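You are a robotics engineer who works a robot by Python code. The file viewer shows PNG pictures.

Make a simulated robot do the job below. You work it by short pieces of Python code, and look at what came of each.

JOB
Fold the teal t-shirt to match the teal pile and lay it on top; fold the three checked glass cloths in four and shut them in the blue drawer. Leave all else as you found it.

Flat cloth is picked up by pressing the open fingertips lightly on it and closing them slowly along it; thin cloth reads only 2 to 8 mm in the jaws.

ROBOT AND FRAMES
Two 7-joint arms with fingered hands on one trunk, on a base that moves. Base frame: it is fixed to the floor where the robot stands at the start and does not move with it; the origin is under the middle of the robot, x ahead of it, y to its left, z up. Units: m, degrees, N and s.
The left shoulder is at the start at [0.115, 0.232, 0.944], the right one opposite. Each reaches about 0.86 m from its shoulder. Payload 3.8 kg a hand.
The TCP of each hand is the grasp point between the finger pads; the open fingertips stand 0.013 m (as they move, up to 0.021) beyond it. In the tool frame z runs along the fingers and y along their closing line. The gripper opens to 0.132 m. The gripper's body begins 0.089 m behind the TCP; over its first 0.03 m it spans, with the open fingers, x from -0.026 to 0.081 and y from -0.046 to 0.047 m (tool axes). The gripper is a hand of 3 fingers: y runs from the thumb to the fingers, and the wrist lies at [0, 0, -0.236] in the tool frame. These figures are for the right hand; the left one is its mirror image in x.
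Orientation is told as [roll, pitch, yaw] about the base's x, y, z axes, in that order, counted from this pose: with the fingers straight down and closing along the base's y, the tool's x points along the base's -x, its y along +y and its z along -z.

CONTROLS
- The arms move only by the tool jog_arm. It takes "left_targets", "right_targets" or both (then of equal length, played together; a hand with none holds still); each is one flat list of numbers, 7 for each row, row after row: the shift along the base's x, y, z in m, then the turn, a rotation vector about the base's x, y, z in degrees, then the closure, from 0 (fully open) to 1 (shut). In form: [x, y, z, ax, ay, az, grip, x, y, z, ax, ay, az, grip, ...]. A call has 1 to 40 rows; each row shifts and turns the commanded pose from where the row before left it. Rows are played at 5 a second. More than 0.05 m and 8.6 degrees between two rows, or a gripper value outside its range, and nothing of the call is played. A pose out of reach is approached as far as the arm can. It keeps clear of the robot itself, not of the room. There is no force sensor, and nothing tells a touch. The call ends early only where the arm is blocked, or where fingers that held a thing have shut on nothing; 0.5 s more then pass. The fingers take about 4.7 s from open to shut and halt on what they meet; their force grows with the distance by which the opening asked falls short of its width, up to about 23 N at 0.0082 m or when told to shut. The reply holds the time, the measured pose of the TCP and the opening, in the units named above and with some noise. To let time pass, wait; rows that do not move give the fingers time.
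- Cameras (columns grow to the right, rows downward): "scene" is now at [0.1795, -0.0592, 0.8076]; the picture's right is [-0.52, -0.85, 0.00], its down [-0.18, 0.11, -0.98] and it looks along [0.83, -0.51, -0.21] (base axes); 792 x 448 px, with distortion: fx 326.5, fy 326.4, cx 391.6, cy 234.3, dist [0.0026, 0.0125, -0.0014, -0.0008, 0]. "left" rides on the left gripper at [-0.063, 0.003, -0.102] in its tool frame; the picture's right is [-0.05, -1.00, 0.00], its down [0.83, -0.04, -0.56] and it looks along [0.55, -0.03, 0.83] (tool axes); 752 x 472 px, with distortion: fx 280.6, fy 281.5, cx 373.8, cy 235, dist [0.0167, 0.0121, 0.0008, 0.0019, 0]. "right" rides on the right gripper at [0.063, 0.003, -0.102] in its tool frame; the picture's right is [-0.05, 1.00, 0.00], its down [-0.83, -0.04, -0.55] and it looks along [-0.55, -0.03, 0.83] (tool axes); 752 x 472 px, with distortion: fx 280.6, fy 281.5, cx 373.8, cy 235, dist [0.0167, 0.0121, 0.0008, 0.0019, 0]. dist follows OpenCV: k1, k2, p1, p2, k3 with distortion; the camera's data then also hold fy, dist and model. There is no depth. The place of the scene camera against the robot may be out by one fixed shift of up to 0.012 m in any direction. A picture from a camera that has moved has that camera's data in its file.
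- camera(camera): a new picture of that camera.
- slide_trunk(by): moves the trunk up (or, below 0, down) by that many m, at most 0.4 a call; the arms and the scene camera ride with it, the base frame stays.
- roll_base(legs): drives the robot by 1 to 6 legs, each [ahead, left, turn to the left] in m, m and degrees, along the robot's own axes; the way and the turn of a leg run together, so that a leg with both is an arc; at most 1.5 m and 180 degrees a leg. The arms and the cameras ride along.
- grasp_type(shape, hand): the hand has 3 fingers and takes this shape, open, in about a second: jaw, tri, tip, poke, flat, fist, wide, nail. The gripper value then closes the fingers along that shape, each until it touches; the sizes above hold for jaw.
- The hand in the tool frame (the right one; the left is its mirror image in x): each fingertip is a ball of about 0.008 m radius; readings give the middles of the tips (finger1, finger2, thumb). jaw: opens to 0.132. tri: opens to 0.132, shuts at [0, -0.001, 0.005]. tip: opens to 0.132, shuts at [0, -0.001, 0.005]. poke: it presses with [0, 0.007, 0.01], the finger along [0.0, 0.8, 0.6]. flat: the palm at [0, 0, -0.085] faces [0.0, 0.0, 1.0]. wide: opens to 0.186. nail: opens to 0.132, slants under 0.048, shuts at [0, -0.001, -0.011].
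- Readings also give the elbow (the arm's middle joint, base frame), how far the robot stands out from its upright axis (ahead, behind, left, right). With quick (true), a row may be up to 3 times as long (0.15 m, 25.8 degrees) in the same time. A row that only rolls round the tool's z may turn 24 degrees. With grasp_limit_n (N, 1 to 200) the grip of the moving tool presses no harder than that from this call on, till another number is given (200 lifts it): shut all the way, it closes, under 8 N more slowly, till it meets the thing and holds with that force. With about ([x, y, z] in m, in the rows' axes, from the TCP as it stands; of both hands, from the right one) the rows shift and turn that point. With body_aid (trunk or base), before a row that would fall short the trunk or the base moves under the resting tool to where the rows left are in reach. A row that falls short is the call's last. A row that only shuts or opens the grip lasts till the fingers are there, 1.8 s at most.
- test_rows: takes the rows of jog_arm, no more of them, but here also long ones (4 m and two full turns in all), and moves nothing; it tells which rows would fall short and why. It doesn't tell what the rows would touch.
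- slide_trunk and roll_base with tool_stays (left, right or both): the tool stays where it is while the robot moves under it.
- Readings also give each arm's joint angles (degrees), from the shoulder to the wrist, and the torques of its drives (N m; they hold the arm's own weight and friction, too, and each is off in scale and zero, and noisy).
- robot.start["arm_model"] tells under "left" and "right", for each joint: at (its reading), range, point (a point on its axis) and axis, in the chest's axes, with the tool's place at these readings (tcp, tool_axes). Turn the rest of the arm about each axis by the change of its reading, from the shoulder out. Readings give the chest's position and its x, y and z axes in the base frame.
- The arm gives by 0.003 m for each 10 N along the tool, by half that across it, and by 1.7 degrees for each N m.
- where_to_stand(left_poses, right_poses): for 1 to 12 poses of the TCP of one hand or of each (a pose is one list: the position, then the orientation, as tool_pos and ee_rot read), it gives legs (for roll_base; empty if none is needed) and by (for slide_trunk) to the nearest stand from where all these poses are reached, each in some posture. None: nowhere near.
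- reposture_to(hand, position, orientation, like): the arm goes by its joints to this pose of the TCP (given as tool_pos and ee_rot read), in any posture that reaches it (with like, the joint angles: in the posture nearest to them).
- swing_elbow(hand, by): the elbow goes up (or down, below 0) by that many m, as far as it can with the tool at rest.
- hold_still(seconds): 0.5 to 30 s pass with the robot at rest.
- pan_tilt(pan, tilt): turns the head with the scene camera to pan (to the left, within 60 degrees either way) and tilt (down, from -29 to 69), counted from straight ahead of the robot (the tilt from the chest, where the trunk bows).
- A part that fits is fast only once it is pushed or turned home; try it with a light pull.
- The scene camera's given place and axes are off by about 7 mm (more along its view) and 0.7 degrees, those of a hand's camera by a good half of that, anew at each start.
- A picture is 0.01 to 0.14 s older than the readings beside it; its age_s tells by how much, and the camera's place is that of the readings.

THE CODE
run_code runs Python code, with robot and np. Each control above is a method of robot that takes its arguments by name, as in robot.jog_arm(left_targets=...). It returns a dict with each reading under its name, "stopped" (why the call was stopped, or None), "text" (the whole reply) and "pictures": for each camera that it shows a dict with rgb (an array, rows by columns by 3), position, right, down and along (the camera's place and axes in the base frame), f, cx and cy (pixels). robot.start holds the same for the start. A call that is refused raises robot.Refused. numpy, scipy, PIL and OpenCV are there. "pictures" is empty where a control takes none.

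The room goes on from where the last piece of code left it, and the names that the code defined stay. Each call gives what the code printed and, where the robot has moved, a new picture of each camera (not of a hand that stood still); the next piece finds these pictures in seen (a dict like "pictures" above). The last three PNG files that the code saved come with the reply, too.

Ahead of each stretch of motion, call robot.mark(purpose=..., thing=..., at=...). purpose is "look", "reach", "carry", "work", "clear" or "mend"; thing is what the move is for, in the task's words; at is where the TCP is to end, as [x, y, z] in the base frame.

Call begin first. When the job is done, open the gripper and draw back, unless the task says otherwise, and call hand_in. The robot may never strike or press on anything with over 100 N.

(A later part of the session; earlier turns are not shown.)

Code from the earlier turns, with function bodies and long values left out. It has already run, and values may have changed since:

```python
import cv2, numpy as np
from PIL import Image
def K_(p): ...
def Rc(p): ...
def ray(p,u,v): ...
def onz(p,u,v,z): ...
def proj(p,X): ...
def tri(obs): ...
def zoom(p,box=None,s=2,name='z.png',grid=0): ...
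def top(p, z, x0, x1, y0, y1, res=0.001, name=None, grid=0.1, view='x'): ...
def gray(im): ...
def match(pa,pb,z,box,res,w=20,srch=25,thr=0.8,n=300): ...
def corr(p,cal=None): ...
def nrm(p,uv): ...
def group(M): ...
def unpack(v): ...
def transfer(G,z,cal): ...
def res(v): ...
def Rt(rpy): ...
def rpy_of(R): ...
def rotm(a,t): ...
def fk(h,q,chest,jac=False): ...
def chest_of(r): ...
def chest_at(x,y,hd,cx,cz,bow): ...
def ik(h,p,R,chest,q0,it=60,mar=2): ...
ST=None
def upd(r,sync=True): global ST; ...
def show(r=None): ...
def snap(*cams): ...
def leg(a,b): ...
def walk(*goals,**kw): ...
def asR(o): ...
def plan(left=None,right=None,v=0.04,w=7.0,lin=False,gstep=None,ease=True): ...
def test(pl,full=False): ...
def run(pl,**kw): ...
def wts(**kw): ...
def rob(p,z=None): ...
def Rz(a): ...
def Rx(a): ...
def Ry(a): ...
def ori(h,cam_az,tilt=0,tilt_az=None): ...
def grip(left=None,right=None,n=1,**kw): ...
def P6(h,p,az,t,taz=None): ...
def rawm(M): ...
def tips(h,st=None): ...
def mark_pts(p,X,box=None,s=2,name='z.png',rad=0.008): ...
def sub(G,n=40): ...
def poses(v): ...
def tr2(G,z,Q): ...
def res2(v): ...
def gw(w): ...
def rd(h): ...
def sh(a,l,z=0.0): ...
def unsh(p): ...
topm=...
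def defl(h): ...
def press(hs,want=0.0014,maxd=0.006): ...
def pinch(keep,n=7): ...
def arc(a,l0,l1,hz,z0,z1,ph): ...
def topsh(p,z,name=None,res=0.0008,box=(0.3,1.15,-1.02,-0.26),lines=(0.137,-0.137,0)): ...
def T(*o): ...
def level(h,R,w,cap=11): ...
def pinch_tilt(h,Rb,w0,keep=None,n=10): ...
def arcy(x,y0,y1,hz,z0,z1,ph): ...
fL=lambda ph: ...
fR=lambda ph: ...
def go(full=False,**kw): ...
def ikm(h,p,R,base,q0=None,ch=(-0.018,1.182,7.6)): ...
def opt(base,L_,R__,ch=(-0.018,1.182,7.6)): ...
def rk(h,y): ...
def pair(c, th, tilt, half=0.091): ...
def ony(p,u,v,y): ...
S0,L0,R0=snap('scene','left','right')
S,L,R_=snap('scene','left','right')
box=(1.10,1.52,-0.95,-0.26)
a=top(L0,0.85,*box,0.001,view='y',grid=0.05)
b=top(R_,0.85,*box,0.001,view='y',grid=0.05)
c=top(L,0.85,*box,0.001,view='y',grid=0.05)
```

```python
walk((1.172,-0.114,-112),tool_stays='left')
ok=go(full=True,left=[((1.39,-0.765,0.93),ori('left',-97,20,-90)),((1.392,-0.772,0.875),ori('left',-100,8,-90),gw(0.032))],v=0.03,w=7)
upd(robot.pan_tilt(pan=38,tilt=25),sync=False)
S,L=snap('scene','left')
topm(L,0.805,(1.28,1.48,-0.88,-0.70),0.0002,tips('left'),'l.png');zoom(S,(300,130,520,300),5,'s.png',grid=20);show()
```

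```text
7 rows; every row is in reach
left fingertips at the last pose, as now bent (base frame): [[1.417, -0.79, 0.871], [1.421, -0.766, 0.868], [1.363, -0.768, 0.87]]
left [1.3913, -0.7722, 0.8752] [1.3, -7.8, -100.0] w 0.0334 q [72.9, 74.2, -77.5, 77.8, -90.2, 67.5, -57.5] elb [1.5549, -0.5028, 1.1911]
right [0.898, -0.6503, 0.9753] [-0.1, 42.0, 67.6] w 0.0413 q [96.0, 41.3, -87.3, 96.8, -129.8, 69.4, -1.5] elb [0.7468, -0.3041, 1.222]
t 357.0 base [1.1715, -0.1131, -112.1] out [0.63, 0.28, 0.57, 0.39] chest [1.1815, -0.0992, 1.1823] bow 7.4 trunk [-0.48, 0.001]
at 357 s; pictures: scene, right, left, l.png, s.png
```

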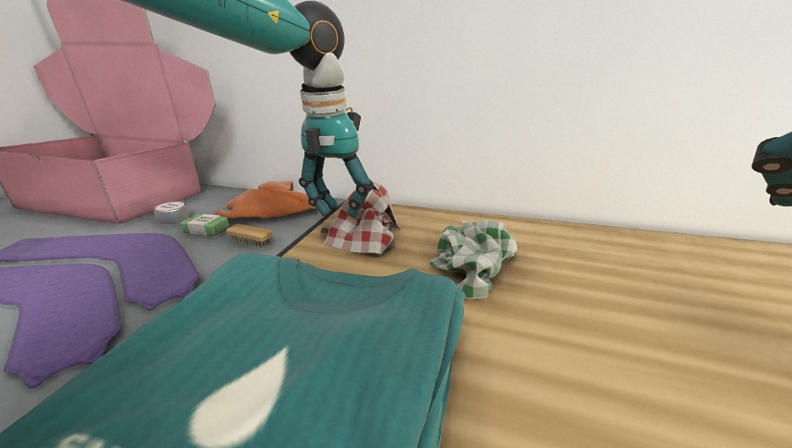

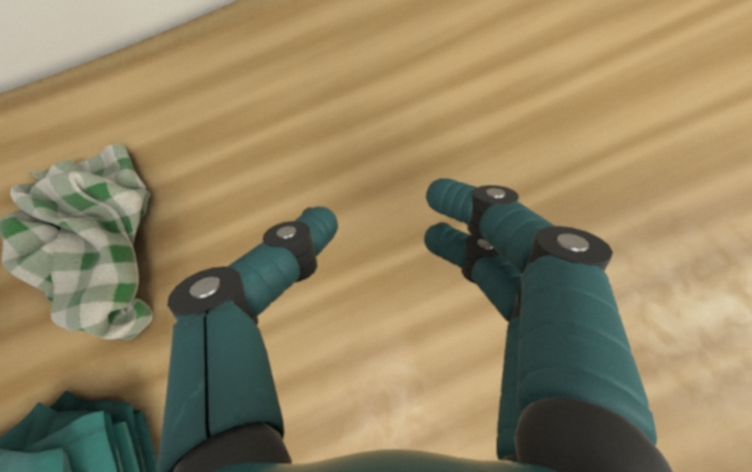

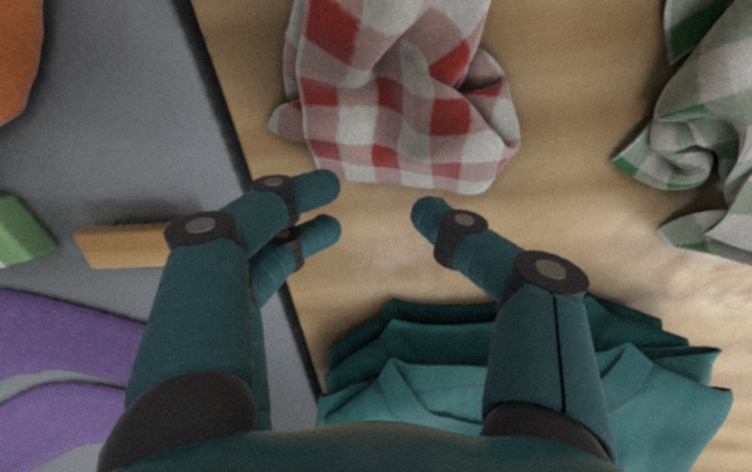

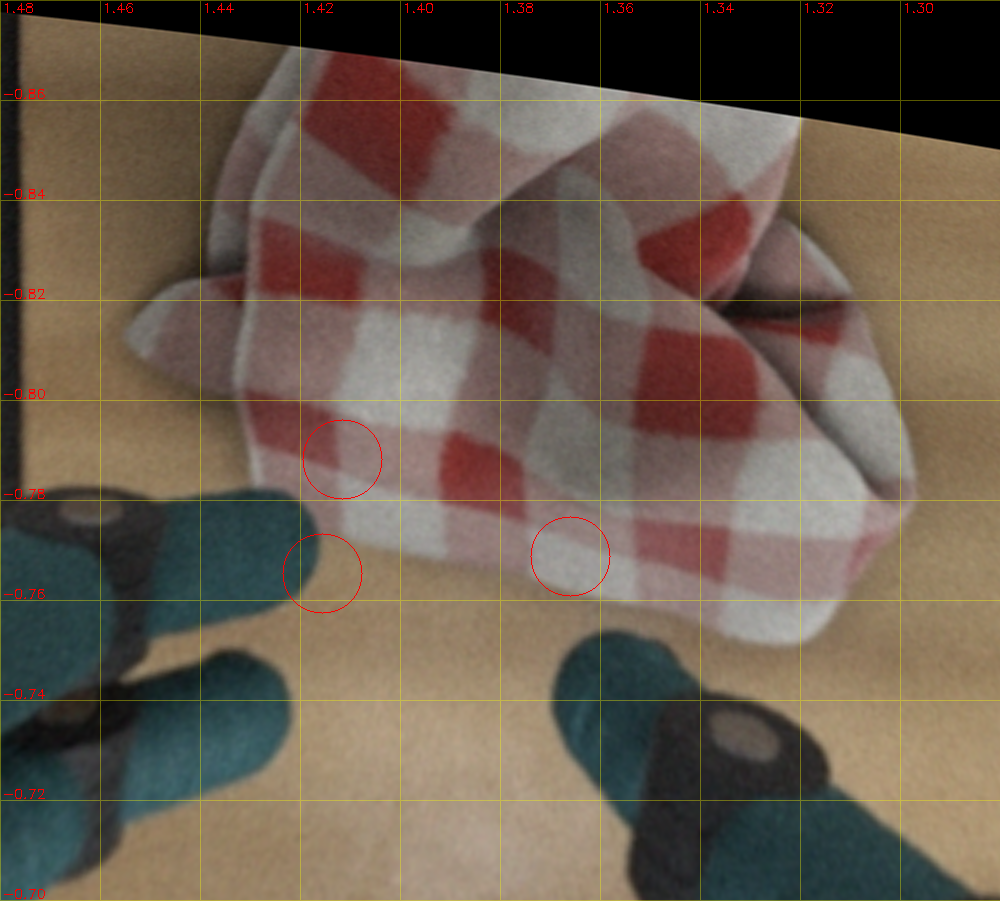

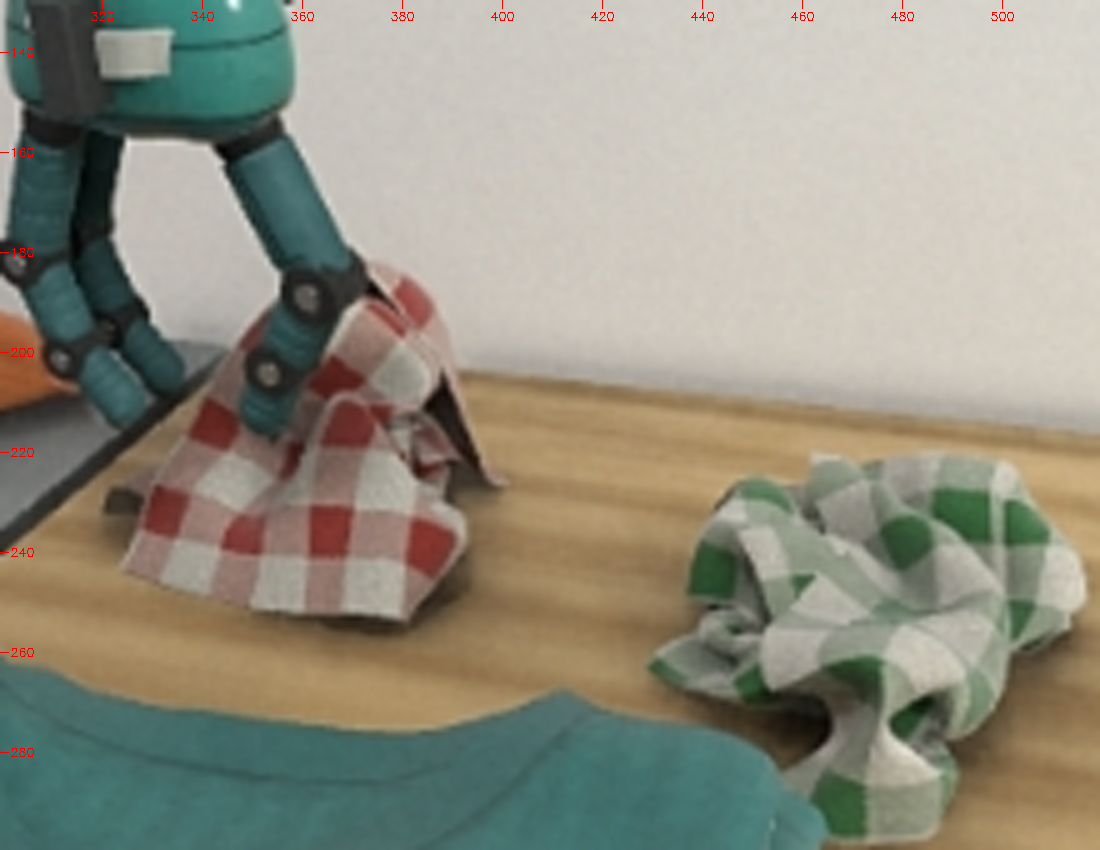

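```python
ok=go(full=True,left=[((1.392,-0.777,0.845),ori('left',-90,2),gw(0.032)),((1.392,-0.777,0.8155),ori('left',-89,0))],v=[0.02,0.008])
press(['left'],want=0.0015,maxd=0.007)
S,L=snap('scene','left')
zoom(L,(220,40,560,300),3.5,'l.png',grid=20);zoom(S,(300,130,520,300),5,'s.png',grid=20);print(tips('left'))
```

```text
7 rows; every row is in reach
left fingertips at the last pose, as now bent (base frame): [[1.415, -0.789, 0.81], [1.415, -0.765, 0.81], [1.366, -0.778, 0.811]]
defl {'left': (np.float64(0.8155), np.float64(-0.0008))}
defl {'left': (np.float64(0.813), np.float64(0.0002))}
defl {'left': (np.float64(0.8105), np.float64(0.0023))}
[[ 1.4169 -0.7893  0.8077]
 [ 1.4143 -0.7654  0.8073]
 [ 1.3666 -0.7782  0.8079]]
at 360 s; pictures: scene, left, l.png, s.png
```

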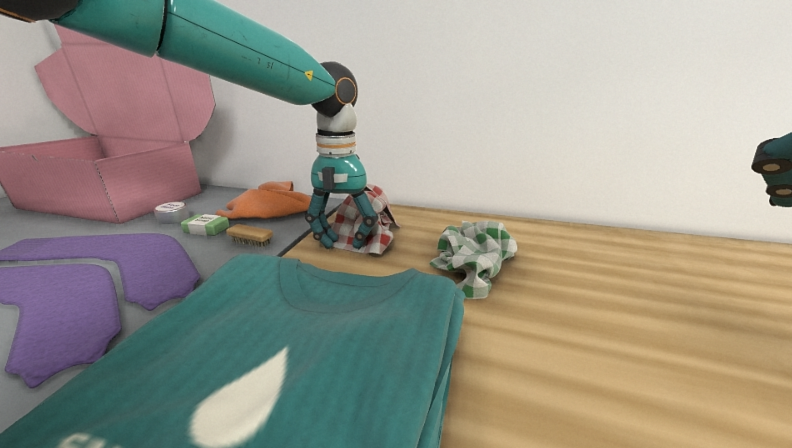

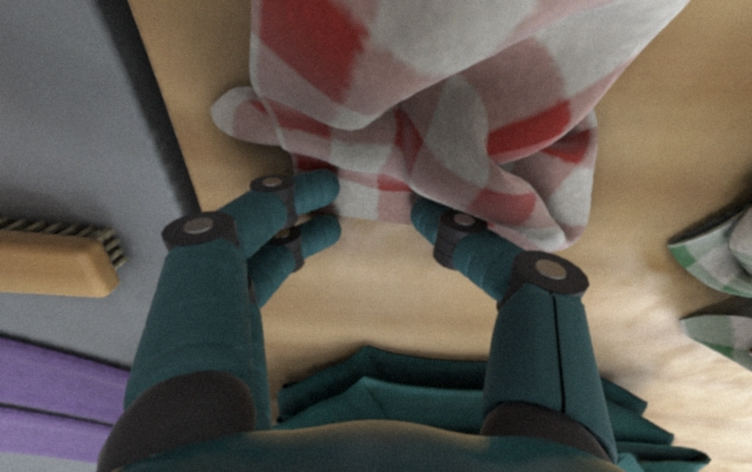

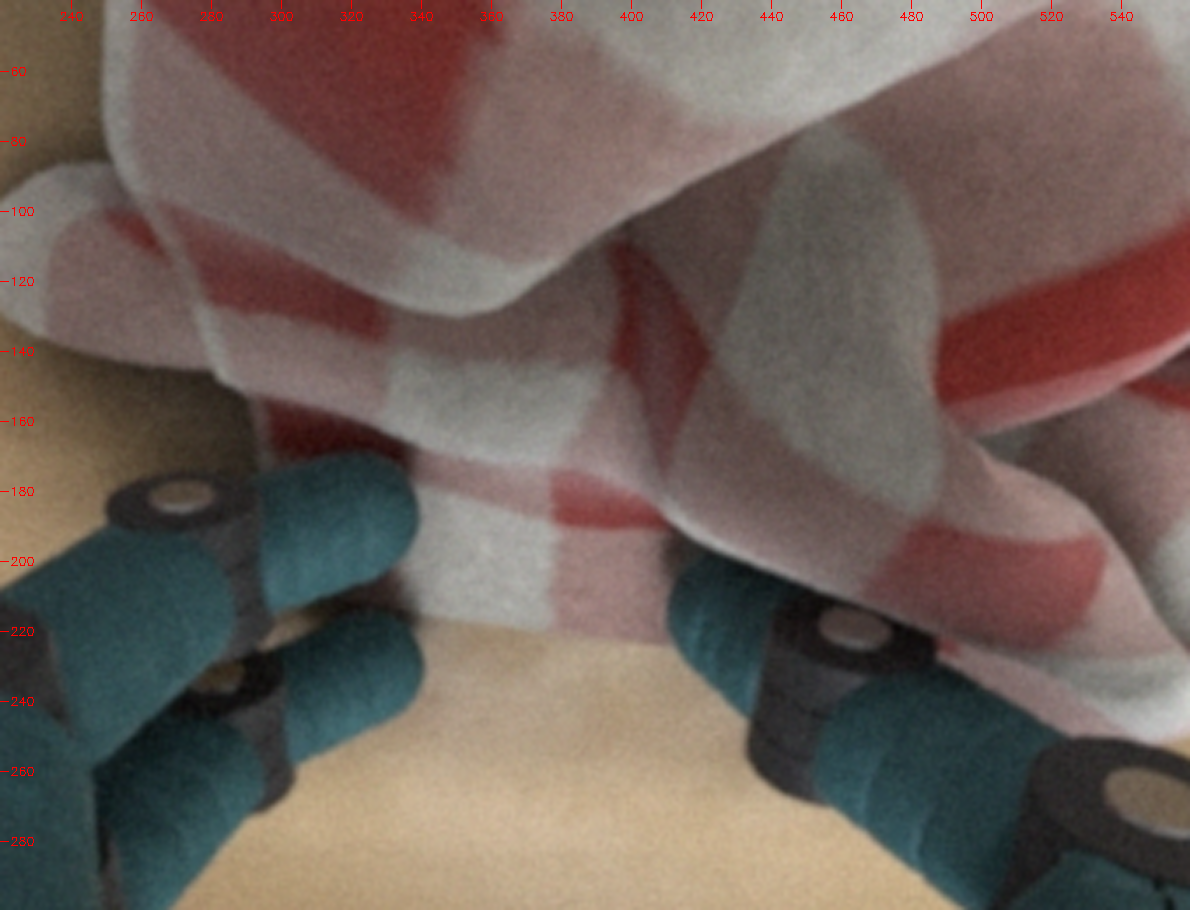

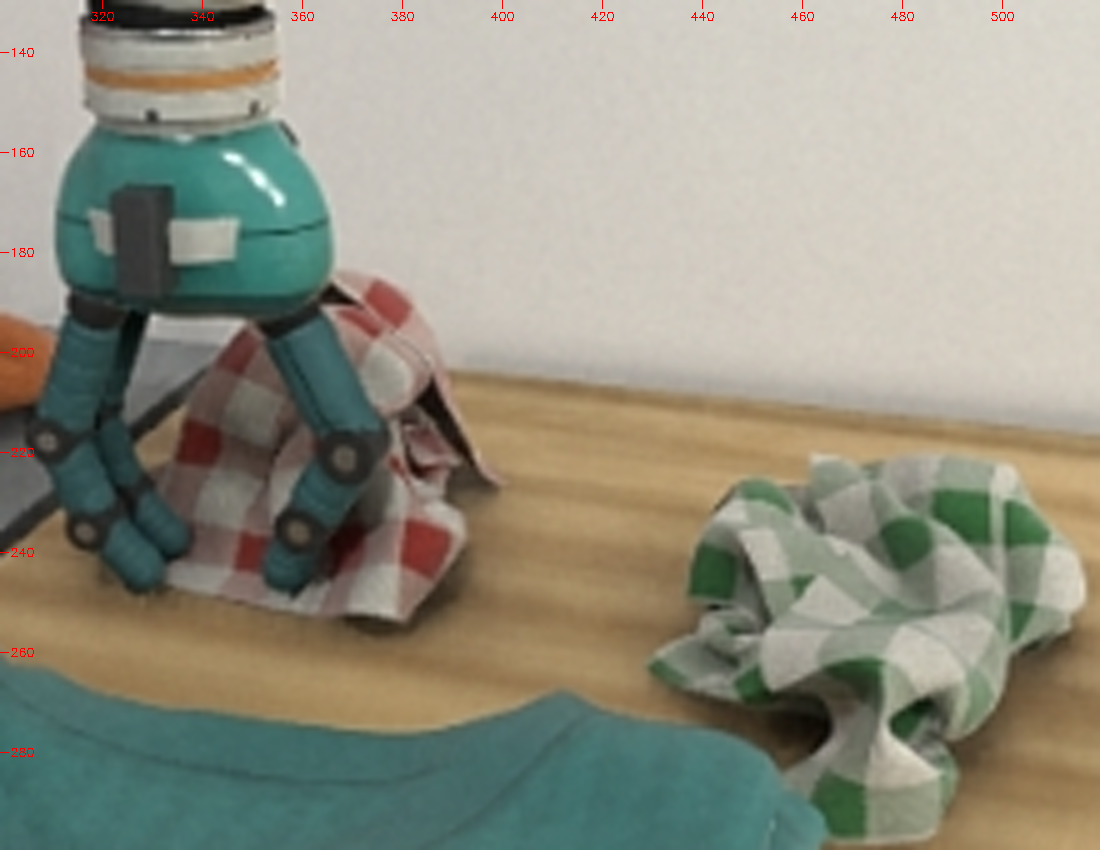

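```python
pinch(dict(left=None),n=8)
robot.mark(purpose='carry',thing='red checked glass cloth to the free table',at=[0.85,-0.50,1.25])
ok=go(left=[((1.39,-0.775,0.835),),((1.385,-0.765,0.885),ori('left',-90,8))],v=[0.01,0.02])
S,L=snap('scene','left');rd('left')
zoom(L,(220,40,560,300),3.5,'l.png',grid=20);zoom(S,(300,130,520,300),5,'s.png',grid=20)
```

```text
left cmd [ 1.392  -0.777   0.8105] meas [1.3922, -0.7771, 0.8111] [0.0, 0.1, -89.0] w 0.0052 tq [11.16, 8.68, 5.32, -0.66, 0.19, -0.11, 0.06] tips [[-0.012, 0.0055, 0.0034], [0.0121, 0.0053, 0.0032], [0.0001, -0.0057, 0.0006]]
left cmd [ 1.385 -0.765  0.885] meas [1.3849, -0.7651, 0.8849] [0.0, -8.0, -90.0] w 0.0039 tq [10.2, 7.84, 7.67, -1.06, 0.06, 0.03, 0.01] tips [[-0.012, 0.0055, 0.0034], [0.0121, 0.0053, 0.0032], [0.0002, -0.005, 0.0012]]
at 364 s; pictures: scene, left, l.png, s.png
```

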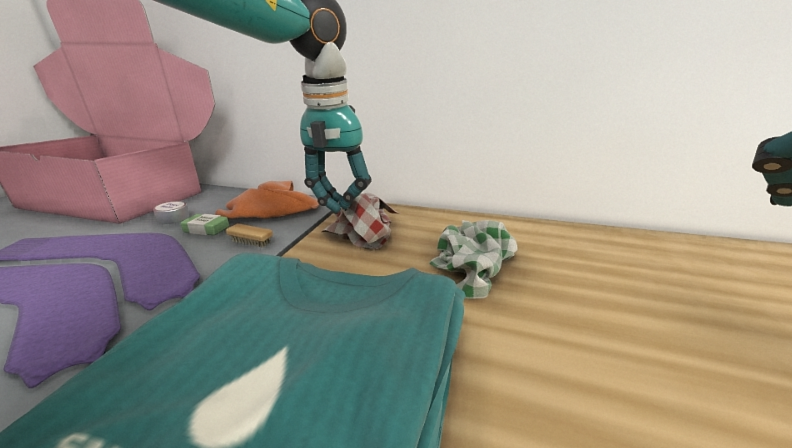

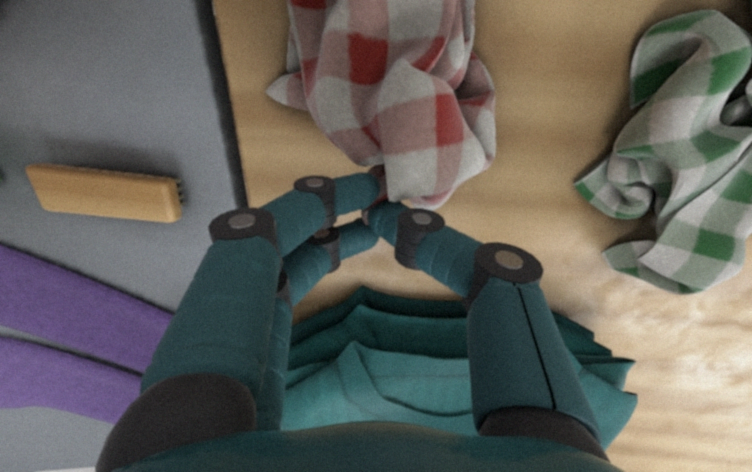

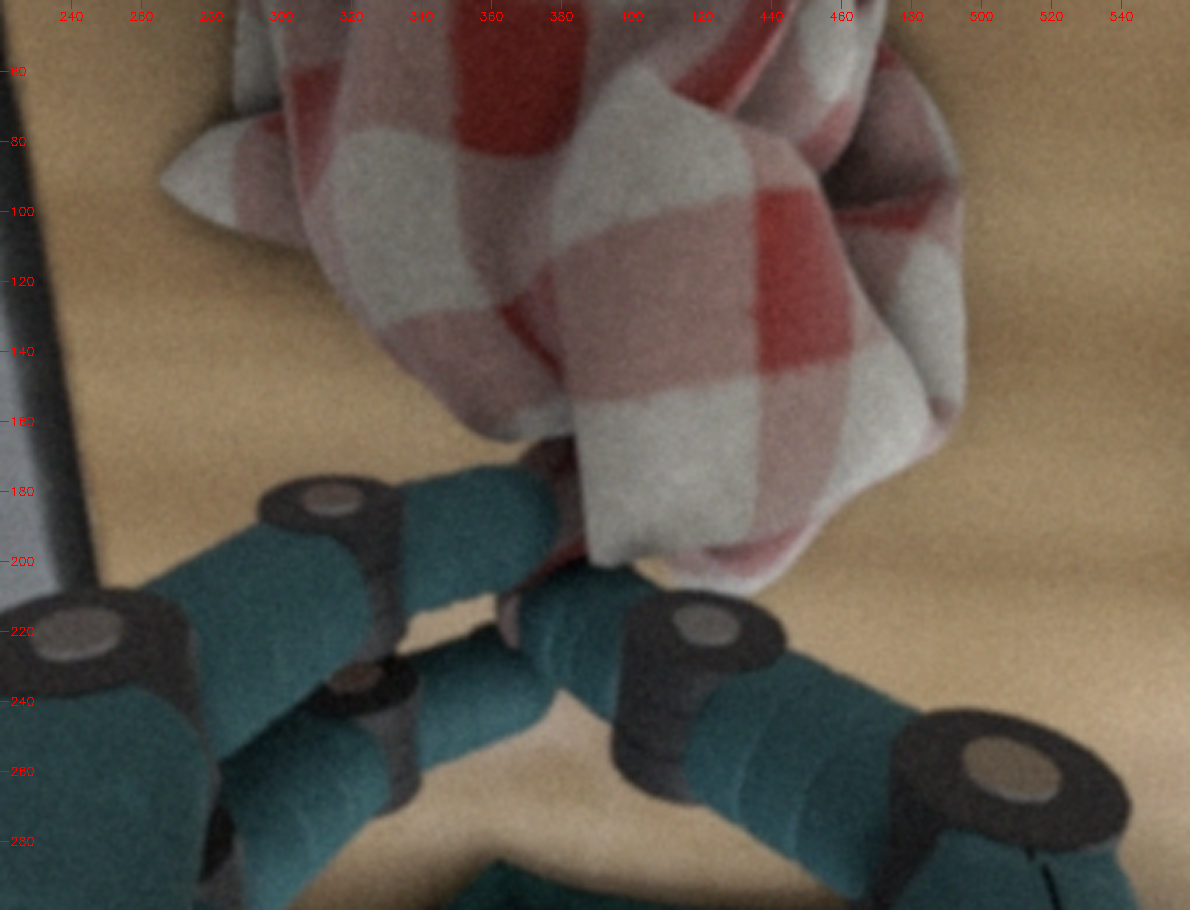

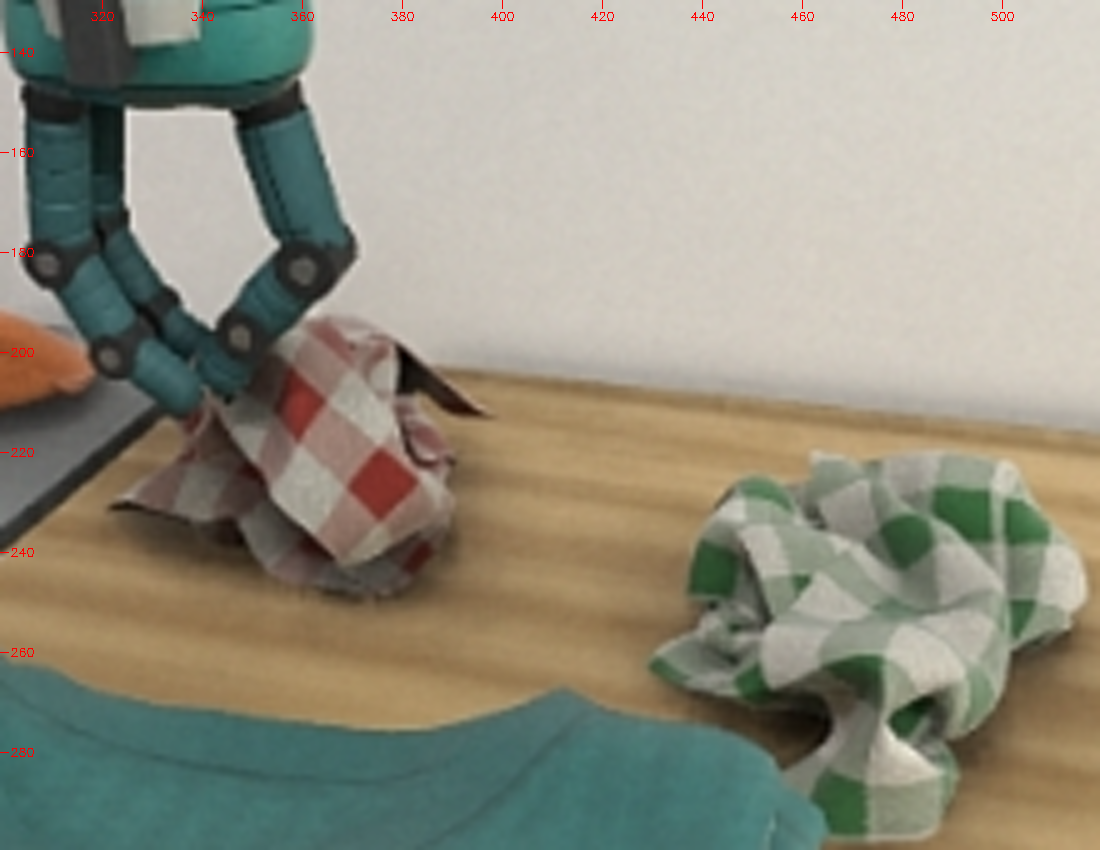

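```python
hd=ST['robot x, y, heading'][2]
Lw=[((1.38,-0.775,1.05),ori('left',-105,18,-90)),((1.35,-0.76,1.24),ori('left',-130,28,-105)),((1.21,-0.70,1.305),ori('left',-170,30,-130)),(rob([0.50,0.04,1.30]),ori('left',hd-90,25,hd-40))]
Rw=[None,(rob([0.52,-0.13,1.02]),ori('right',hd+20,50)),(rob([0.44,-0.17,1.05]),ori('right',hd+55,62),gw(0.035)),None]
ok=go(full=True,left=Lw,right=Rw,v=0.035,w=7)
if ok:
    walk((0.78,-0.07,-90))
    upd(robot.pan_tilt(pan=0,tilt=0),sync=False)
    S,L,R_=snap('scene','left','right');show()
    zoom(S,(230,0,530,448),2.4,'s.png',grid=20)
```

```text
24 rows; every row is in reach
left fingertips at the last pose, as now bent (base frame): [[1.007, -0.593, 1.302], [1.028, -0.602, 1.295], [1.022, -0.588, 1.297]]
right fingertips at the last pose, as now bent (base frame): [[0.83, -0.481, 1.058], [0.824, -0.471, 1.037], [0.874, -0.444, 1.048]]
left [0.8248, -0.5744, 1.2994] [19.7, -15.9, 177.4] w 0.0035 q [119.3, 47.6, -59.9, 77.3, -76.7, 95.0, -117.6] elb [1.1109, -0.365, 1.363]
right [0.6136, -0.516, 1.0498] [-0.1, 62.0, 145.4] w 0.0342 q [128.9, 91.4, -142.4, 129.0, -122.7, -9.1, -55.8] elb [0.2761, -0.216, 1.331]
t 375.8 base [0.7832, -0.0795, -89.3] out [0.54, 0.28, 0.4, 0.59] chest [0.7851, -0.0577, 1.1822] bow 7.4 trunk [-0.48, 0.002]
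at 376 s; pictures: scene, right, left, s.png
```

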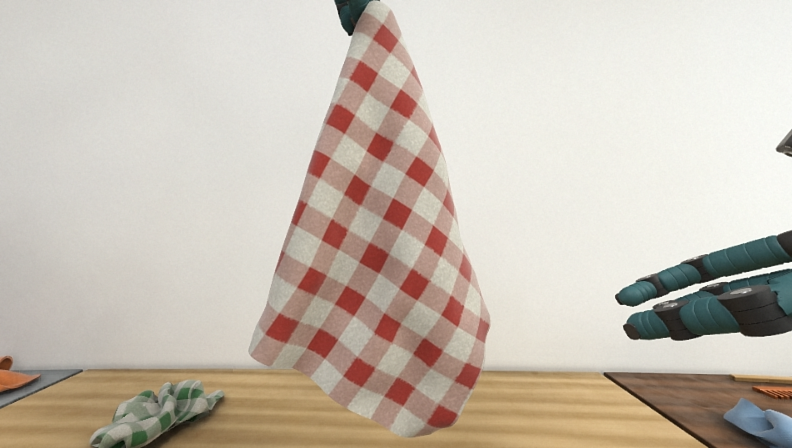

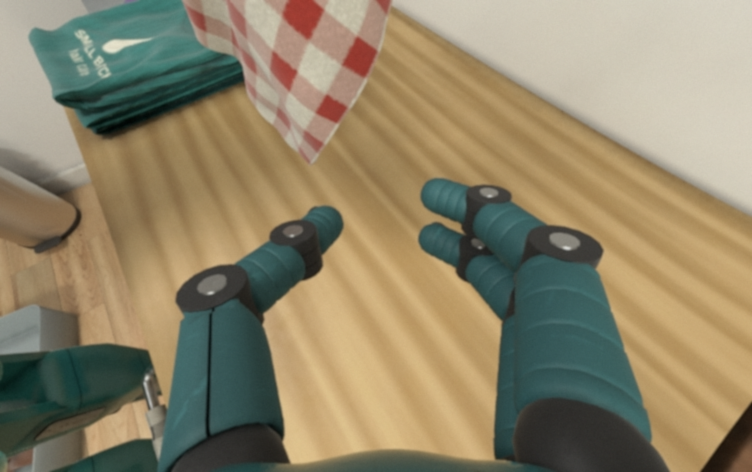

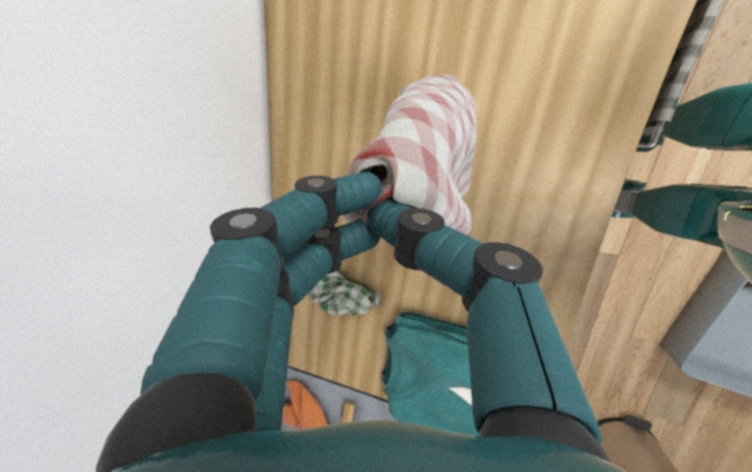

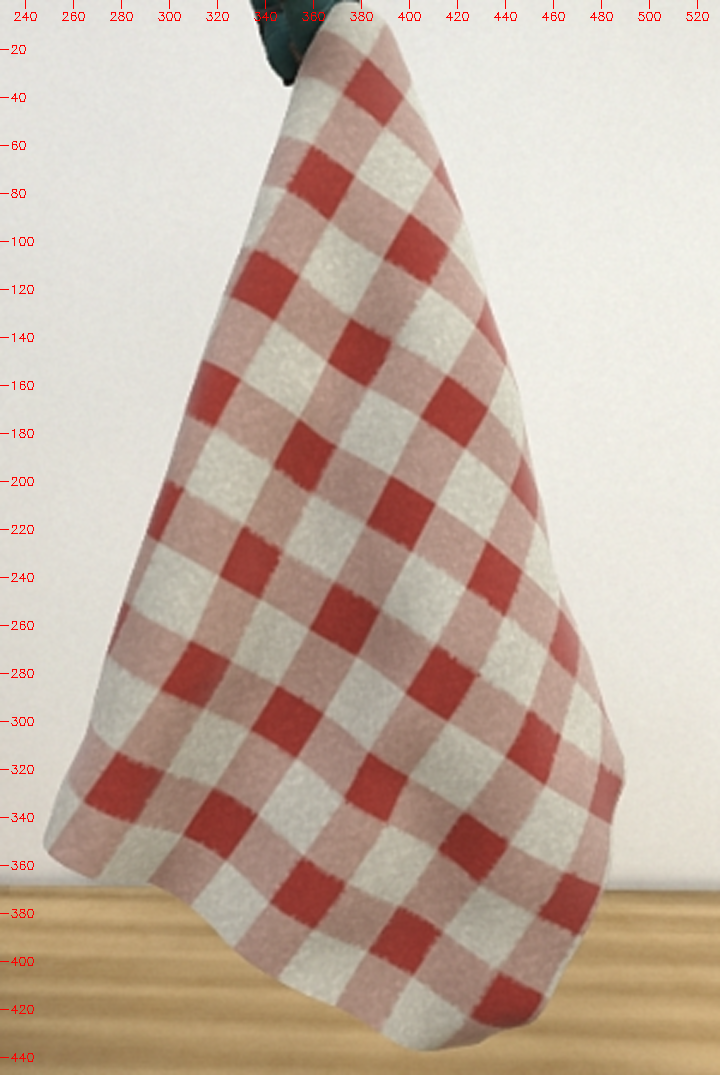

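```python
robot.mark(purpose='work',thing='red checked glass cloth: turn a side corner to the right hand',at=[0.825,-0.575,1.30])
Lw=[((0.825,-0.575,1.30),ori('left',-100,20,-130)),((0.825,-0.575,1.30),ori('left',-20,15,-130))]
Rw=[((0.61,-0.53,1.04),ori('right',-25,72)),((0.61,-0.54,1.03),ori('right',-15,80))]
ok=go(full=True,left=Lw,right=Rw,v=0.035,w=8)
if ok:
    S,L,R_=snap('scene','left','right');show()
    zoom(S,(230,0,530,448),2.4,'s.png',grid=20)
```

```text
22 rows; every row is in reach
left fingertips at the last pose, as now bent (base frame): [[0.837, -0.575, 1.295], [0.815, -0.567, 1.297], [0.823, -0.579, 1.3]]
right fingertips at the last pose, as now bent (base frame): [[0.611, -0.567, 1.041], [0.607, -0.566, 1.018], [0.621, -0.516, 1.03]]
left [0.8246, -0.5742, 1.3] [-14.3, 5.1, -20.6] w 0.003 q [128.2, 42.2, -74.2, 63.4, -66.1, 99.1, 34.4] elb [1.0699, -0.3539, 1.3961]
right [0.6106, -0.5397, 1.0309] [1.0, 80.0, 165.8] w 0.0342 q [100.7, 81.0, -126.8, 103.8, -139.3, -48.9, -51.0] elb [0.289, -0.28, 1.2732]
t 381.1 base [0.7832, -0.0795, -89.3] out [0.54, 0.28, 0.35, 0.58] chest [0.785, -0.0574, 1.1825] bow 7.3 trunk [-0.48, 0.002]
at 382 s; pictures: scene, right, left, s.png
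```

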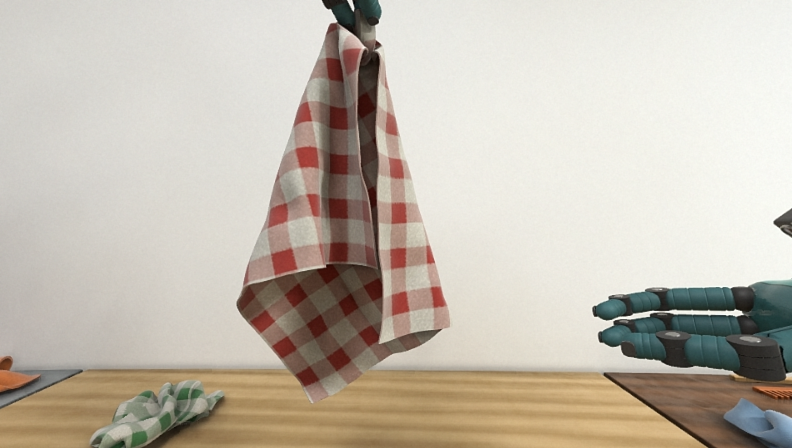

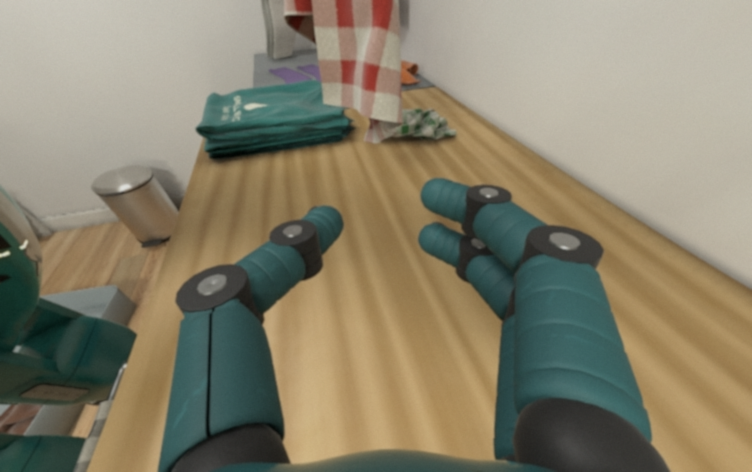

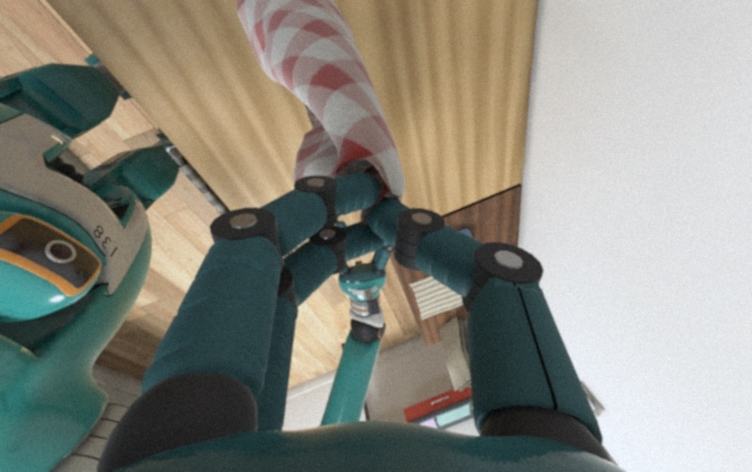

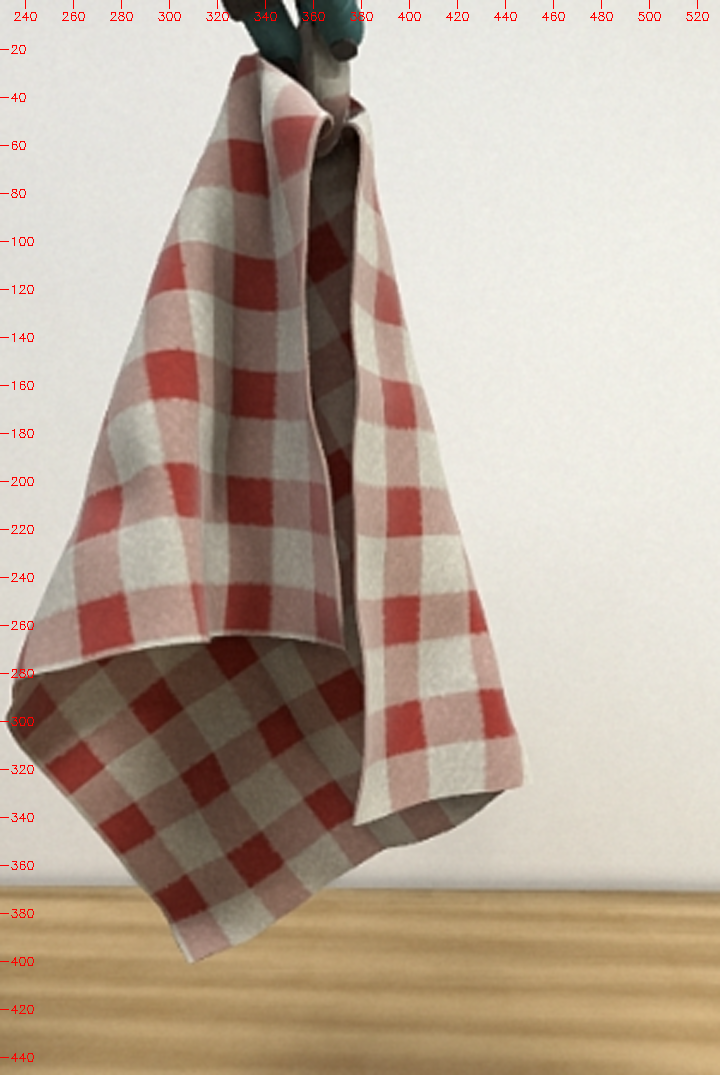

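```python
S,R_=snap('scene','right')
zoom(S,(300,220,500,420),5,'s.png',grid=20);zoom(R_,(270,0,450,160),6,'r.png',grid=20)
```

```text
at 384 s; pictures: s.png, r.png
```

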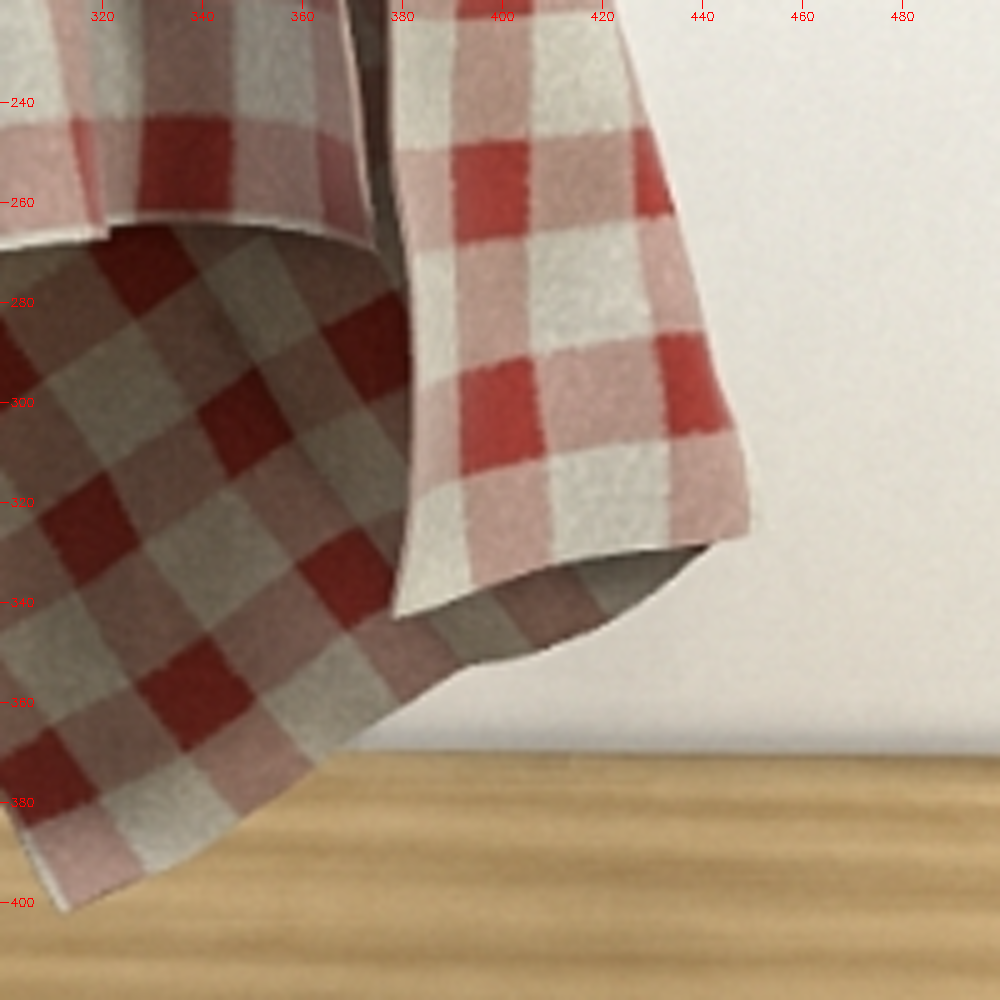

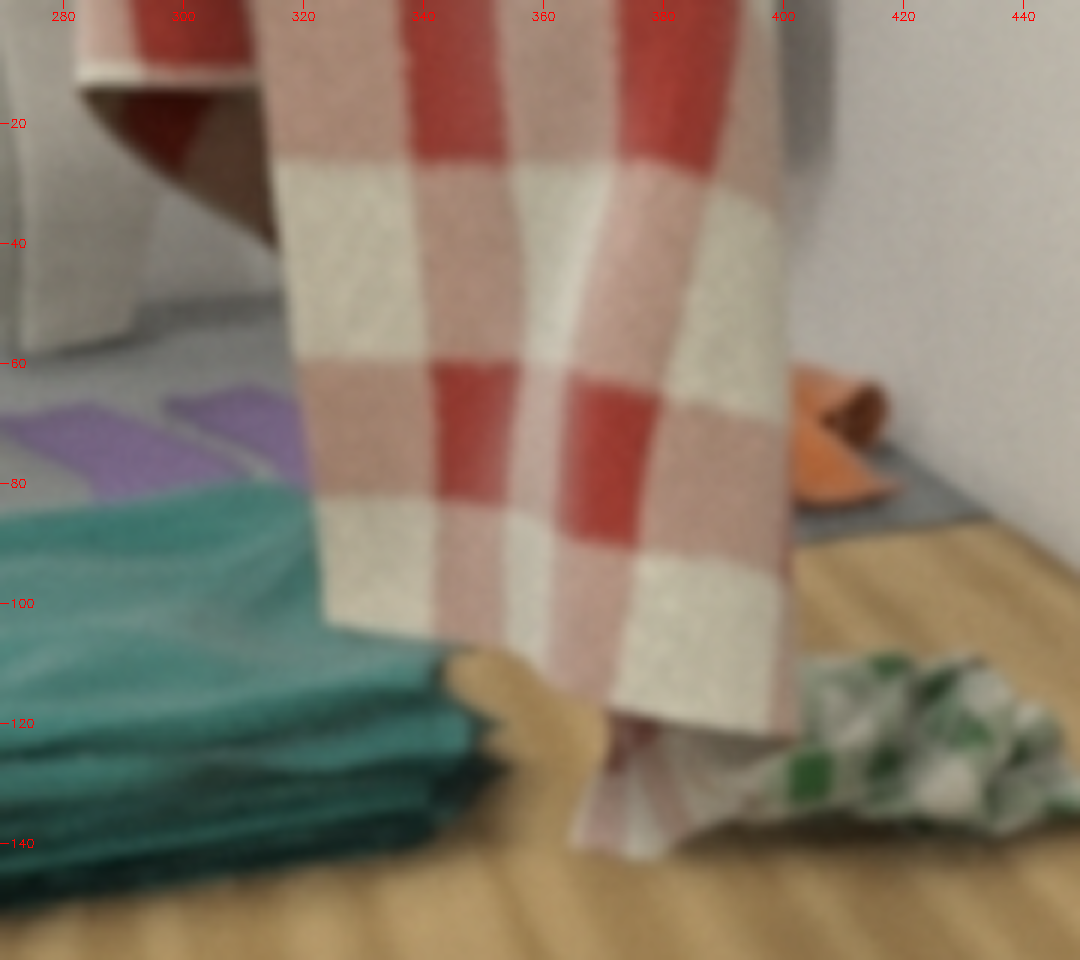

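```python
D=T((S,378,343),(R_,323.5,103))
D1=T((S,394,337),(R_,342,106));D2=T((S,410,331),(R_,354,107));D3=T((S,433,329),(R_,362,115))
U1=T((S,382,318),(R_,322,83));U2=T((S,391,293),(R_,341.5,60));U3=T((S,382,270),(R_,315,26))
Cc=T((S,313,402),(R_,365,140))
print(R_['position'],S['position'])
```

```text
[ 0.7987 -0.5407  1.0254] sh [ 0.4323 -0.076 ] [[0.5, 2.0], [0.2, -1.8]]
[ 0.7862 -0.5559  1.025 ] sh [ 0.4197 -0.0911] [[0.6, 2.2], [0.3, -2.2]]
[ 0.7726 -0.5643  1.0275] sh [ 0.406  -0.0995] [[0.6, 2.2], [0.3, -2.3]]
[ 0.7524 -0.5667  1.028 ] sh [ 0.3859 -0.1017] [[0.9, 2.9], [0.5, -3.2]]
[ 0.7957 -0.5422  1.0439] sh [ 0.4293 -0.0774] [[0.6, 3.0], [0.1, -3.0]]
[ 0.7891 -0.5606  1.0604] sh [ 0.4226 -0.0958] [[0.4, 2.4], [0.1, -2.9]]
[ 0.7963 -0.5437  1.0826] sh [ 0.4299 -0.0789] [[0.2, 1.5], [-0.1, -1.9]]
[ 0.8625 -0.5925  0.9511] sh [ 0.4958 -0.1281] [[0.3, 1.5], [0.2, -1.0]]
[ 0.5193 -0.514   1.1174] [ 0.7861 -0.2869  1.1153]
at 384 s; pictures: none, as the robot has not moved
```

```python
robot.mark(purpose='reach',thing='red checked glass cloth, second corner',at=[0.80,-0.605,1.043])
Lw=[((0.825,-0.575,1.30),ori('left',25,12,-130)),((0.825,-0.575,1.30),ori('left',70,10,-130))]
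Rw=[((0.66,-0.525,1.036),ori('right',-28,83)),((0.725,-0.545,1.042),ori('right',-40,85),gw(0.035))]
ok=go(full=True,left=Lw,right=Rw,v=0.035,w=7)
if ok:
    robot.hold_still(seconds=1.0)
    S,L,R_=snap('scene','left','right');show()
    zoom(S,(300,220,520,420),5,'s.png',grid=20);zoom(R_,(260,0,500,260),4,'r.png',grid=20)
```

```text
14 rows; every row is in reach
left fingertips at the last pose, as now bent (base frame): [[0.823, -0.562, 1.296], [0.819, -0.585, 1.299], [0.83, -0.576, 1.299]]
right fingertips at the last pose, as now bent (base frame): [[0.714, -0.569, 1.054], [0.712, -0.567, 1.03], [0.745, -0.527, 1.042]]
left [0.8248, -0.5745, 1.2996] [3.3, 9.5, 70.2] w 0.0026 q [134.0, 38.4, -86.4, 55.3, -57.2, 100.2, 118.5] elb [1.042, -0.345, 1.414]
right [0.7249, -0.5444, 1.0419] [-1.2, 84.8, 138.5] w 0.0342 q [88.4, 72.7, -107.4, 129.6, -55.1, -38.3, -131.6] elb [0.3081, -0.3171, 1.2292]
t 387.8 base [0.7832, -0.0795, -89.3] out [0.53, 0.28, 0.33, 0.55] chest [0.7851, -0.0576, 1.1823] bow 7.4 trunk [-0.48, 0.002]
at 389 s; pictures: scene, right, left, s.png, r.png
```

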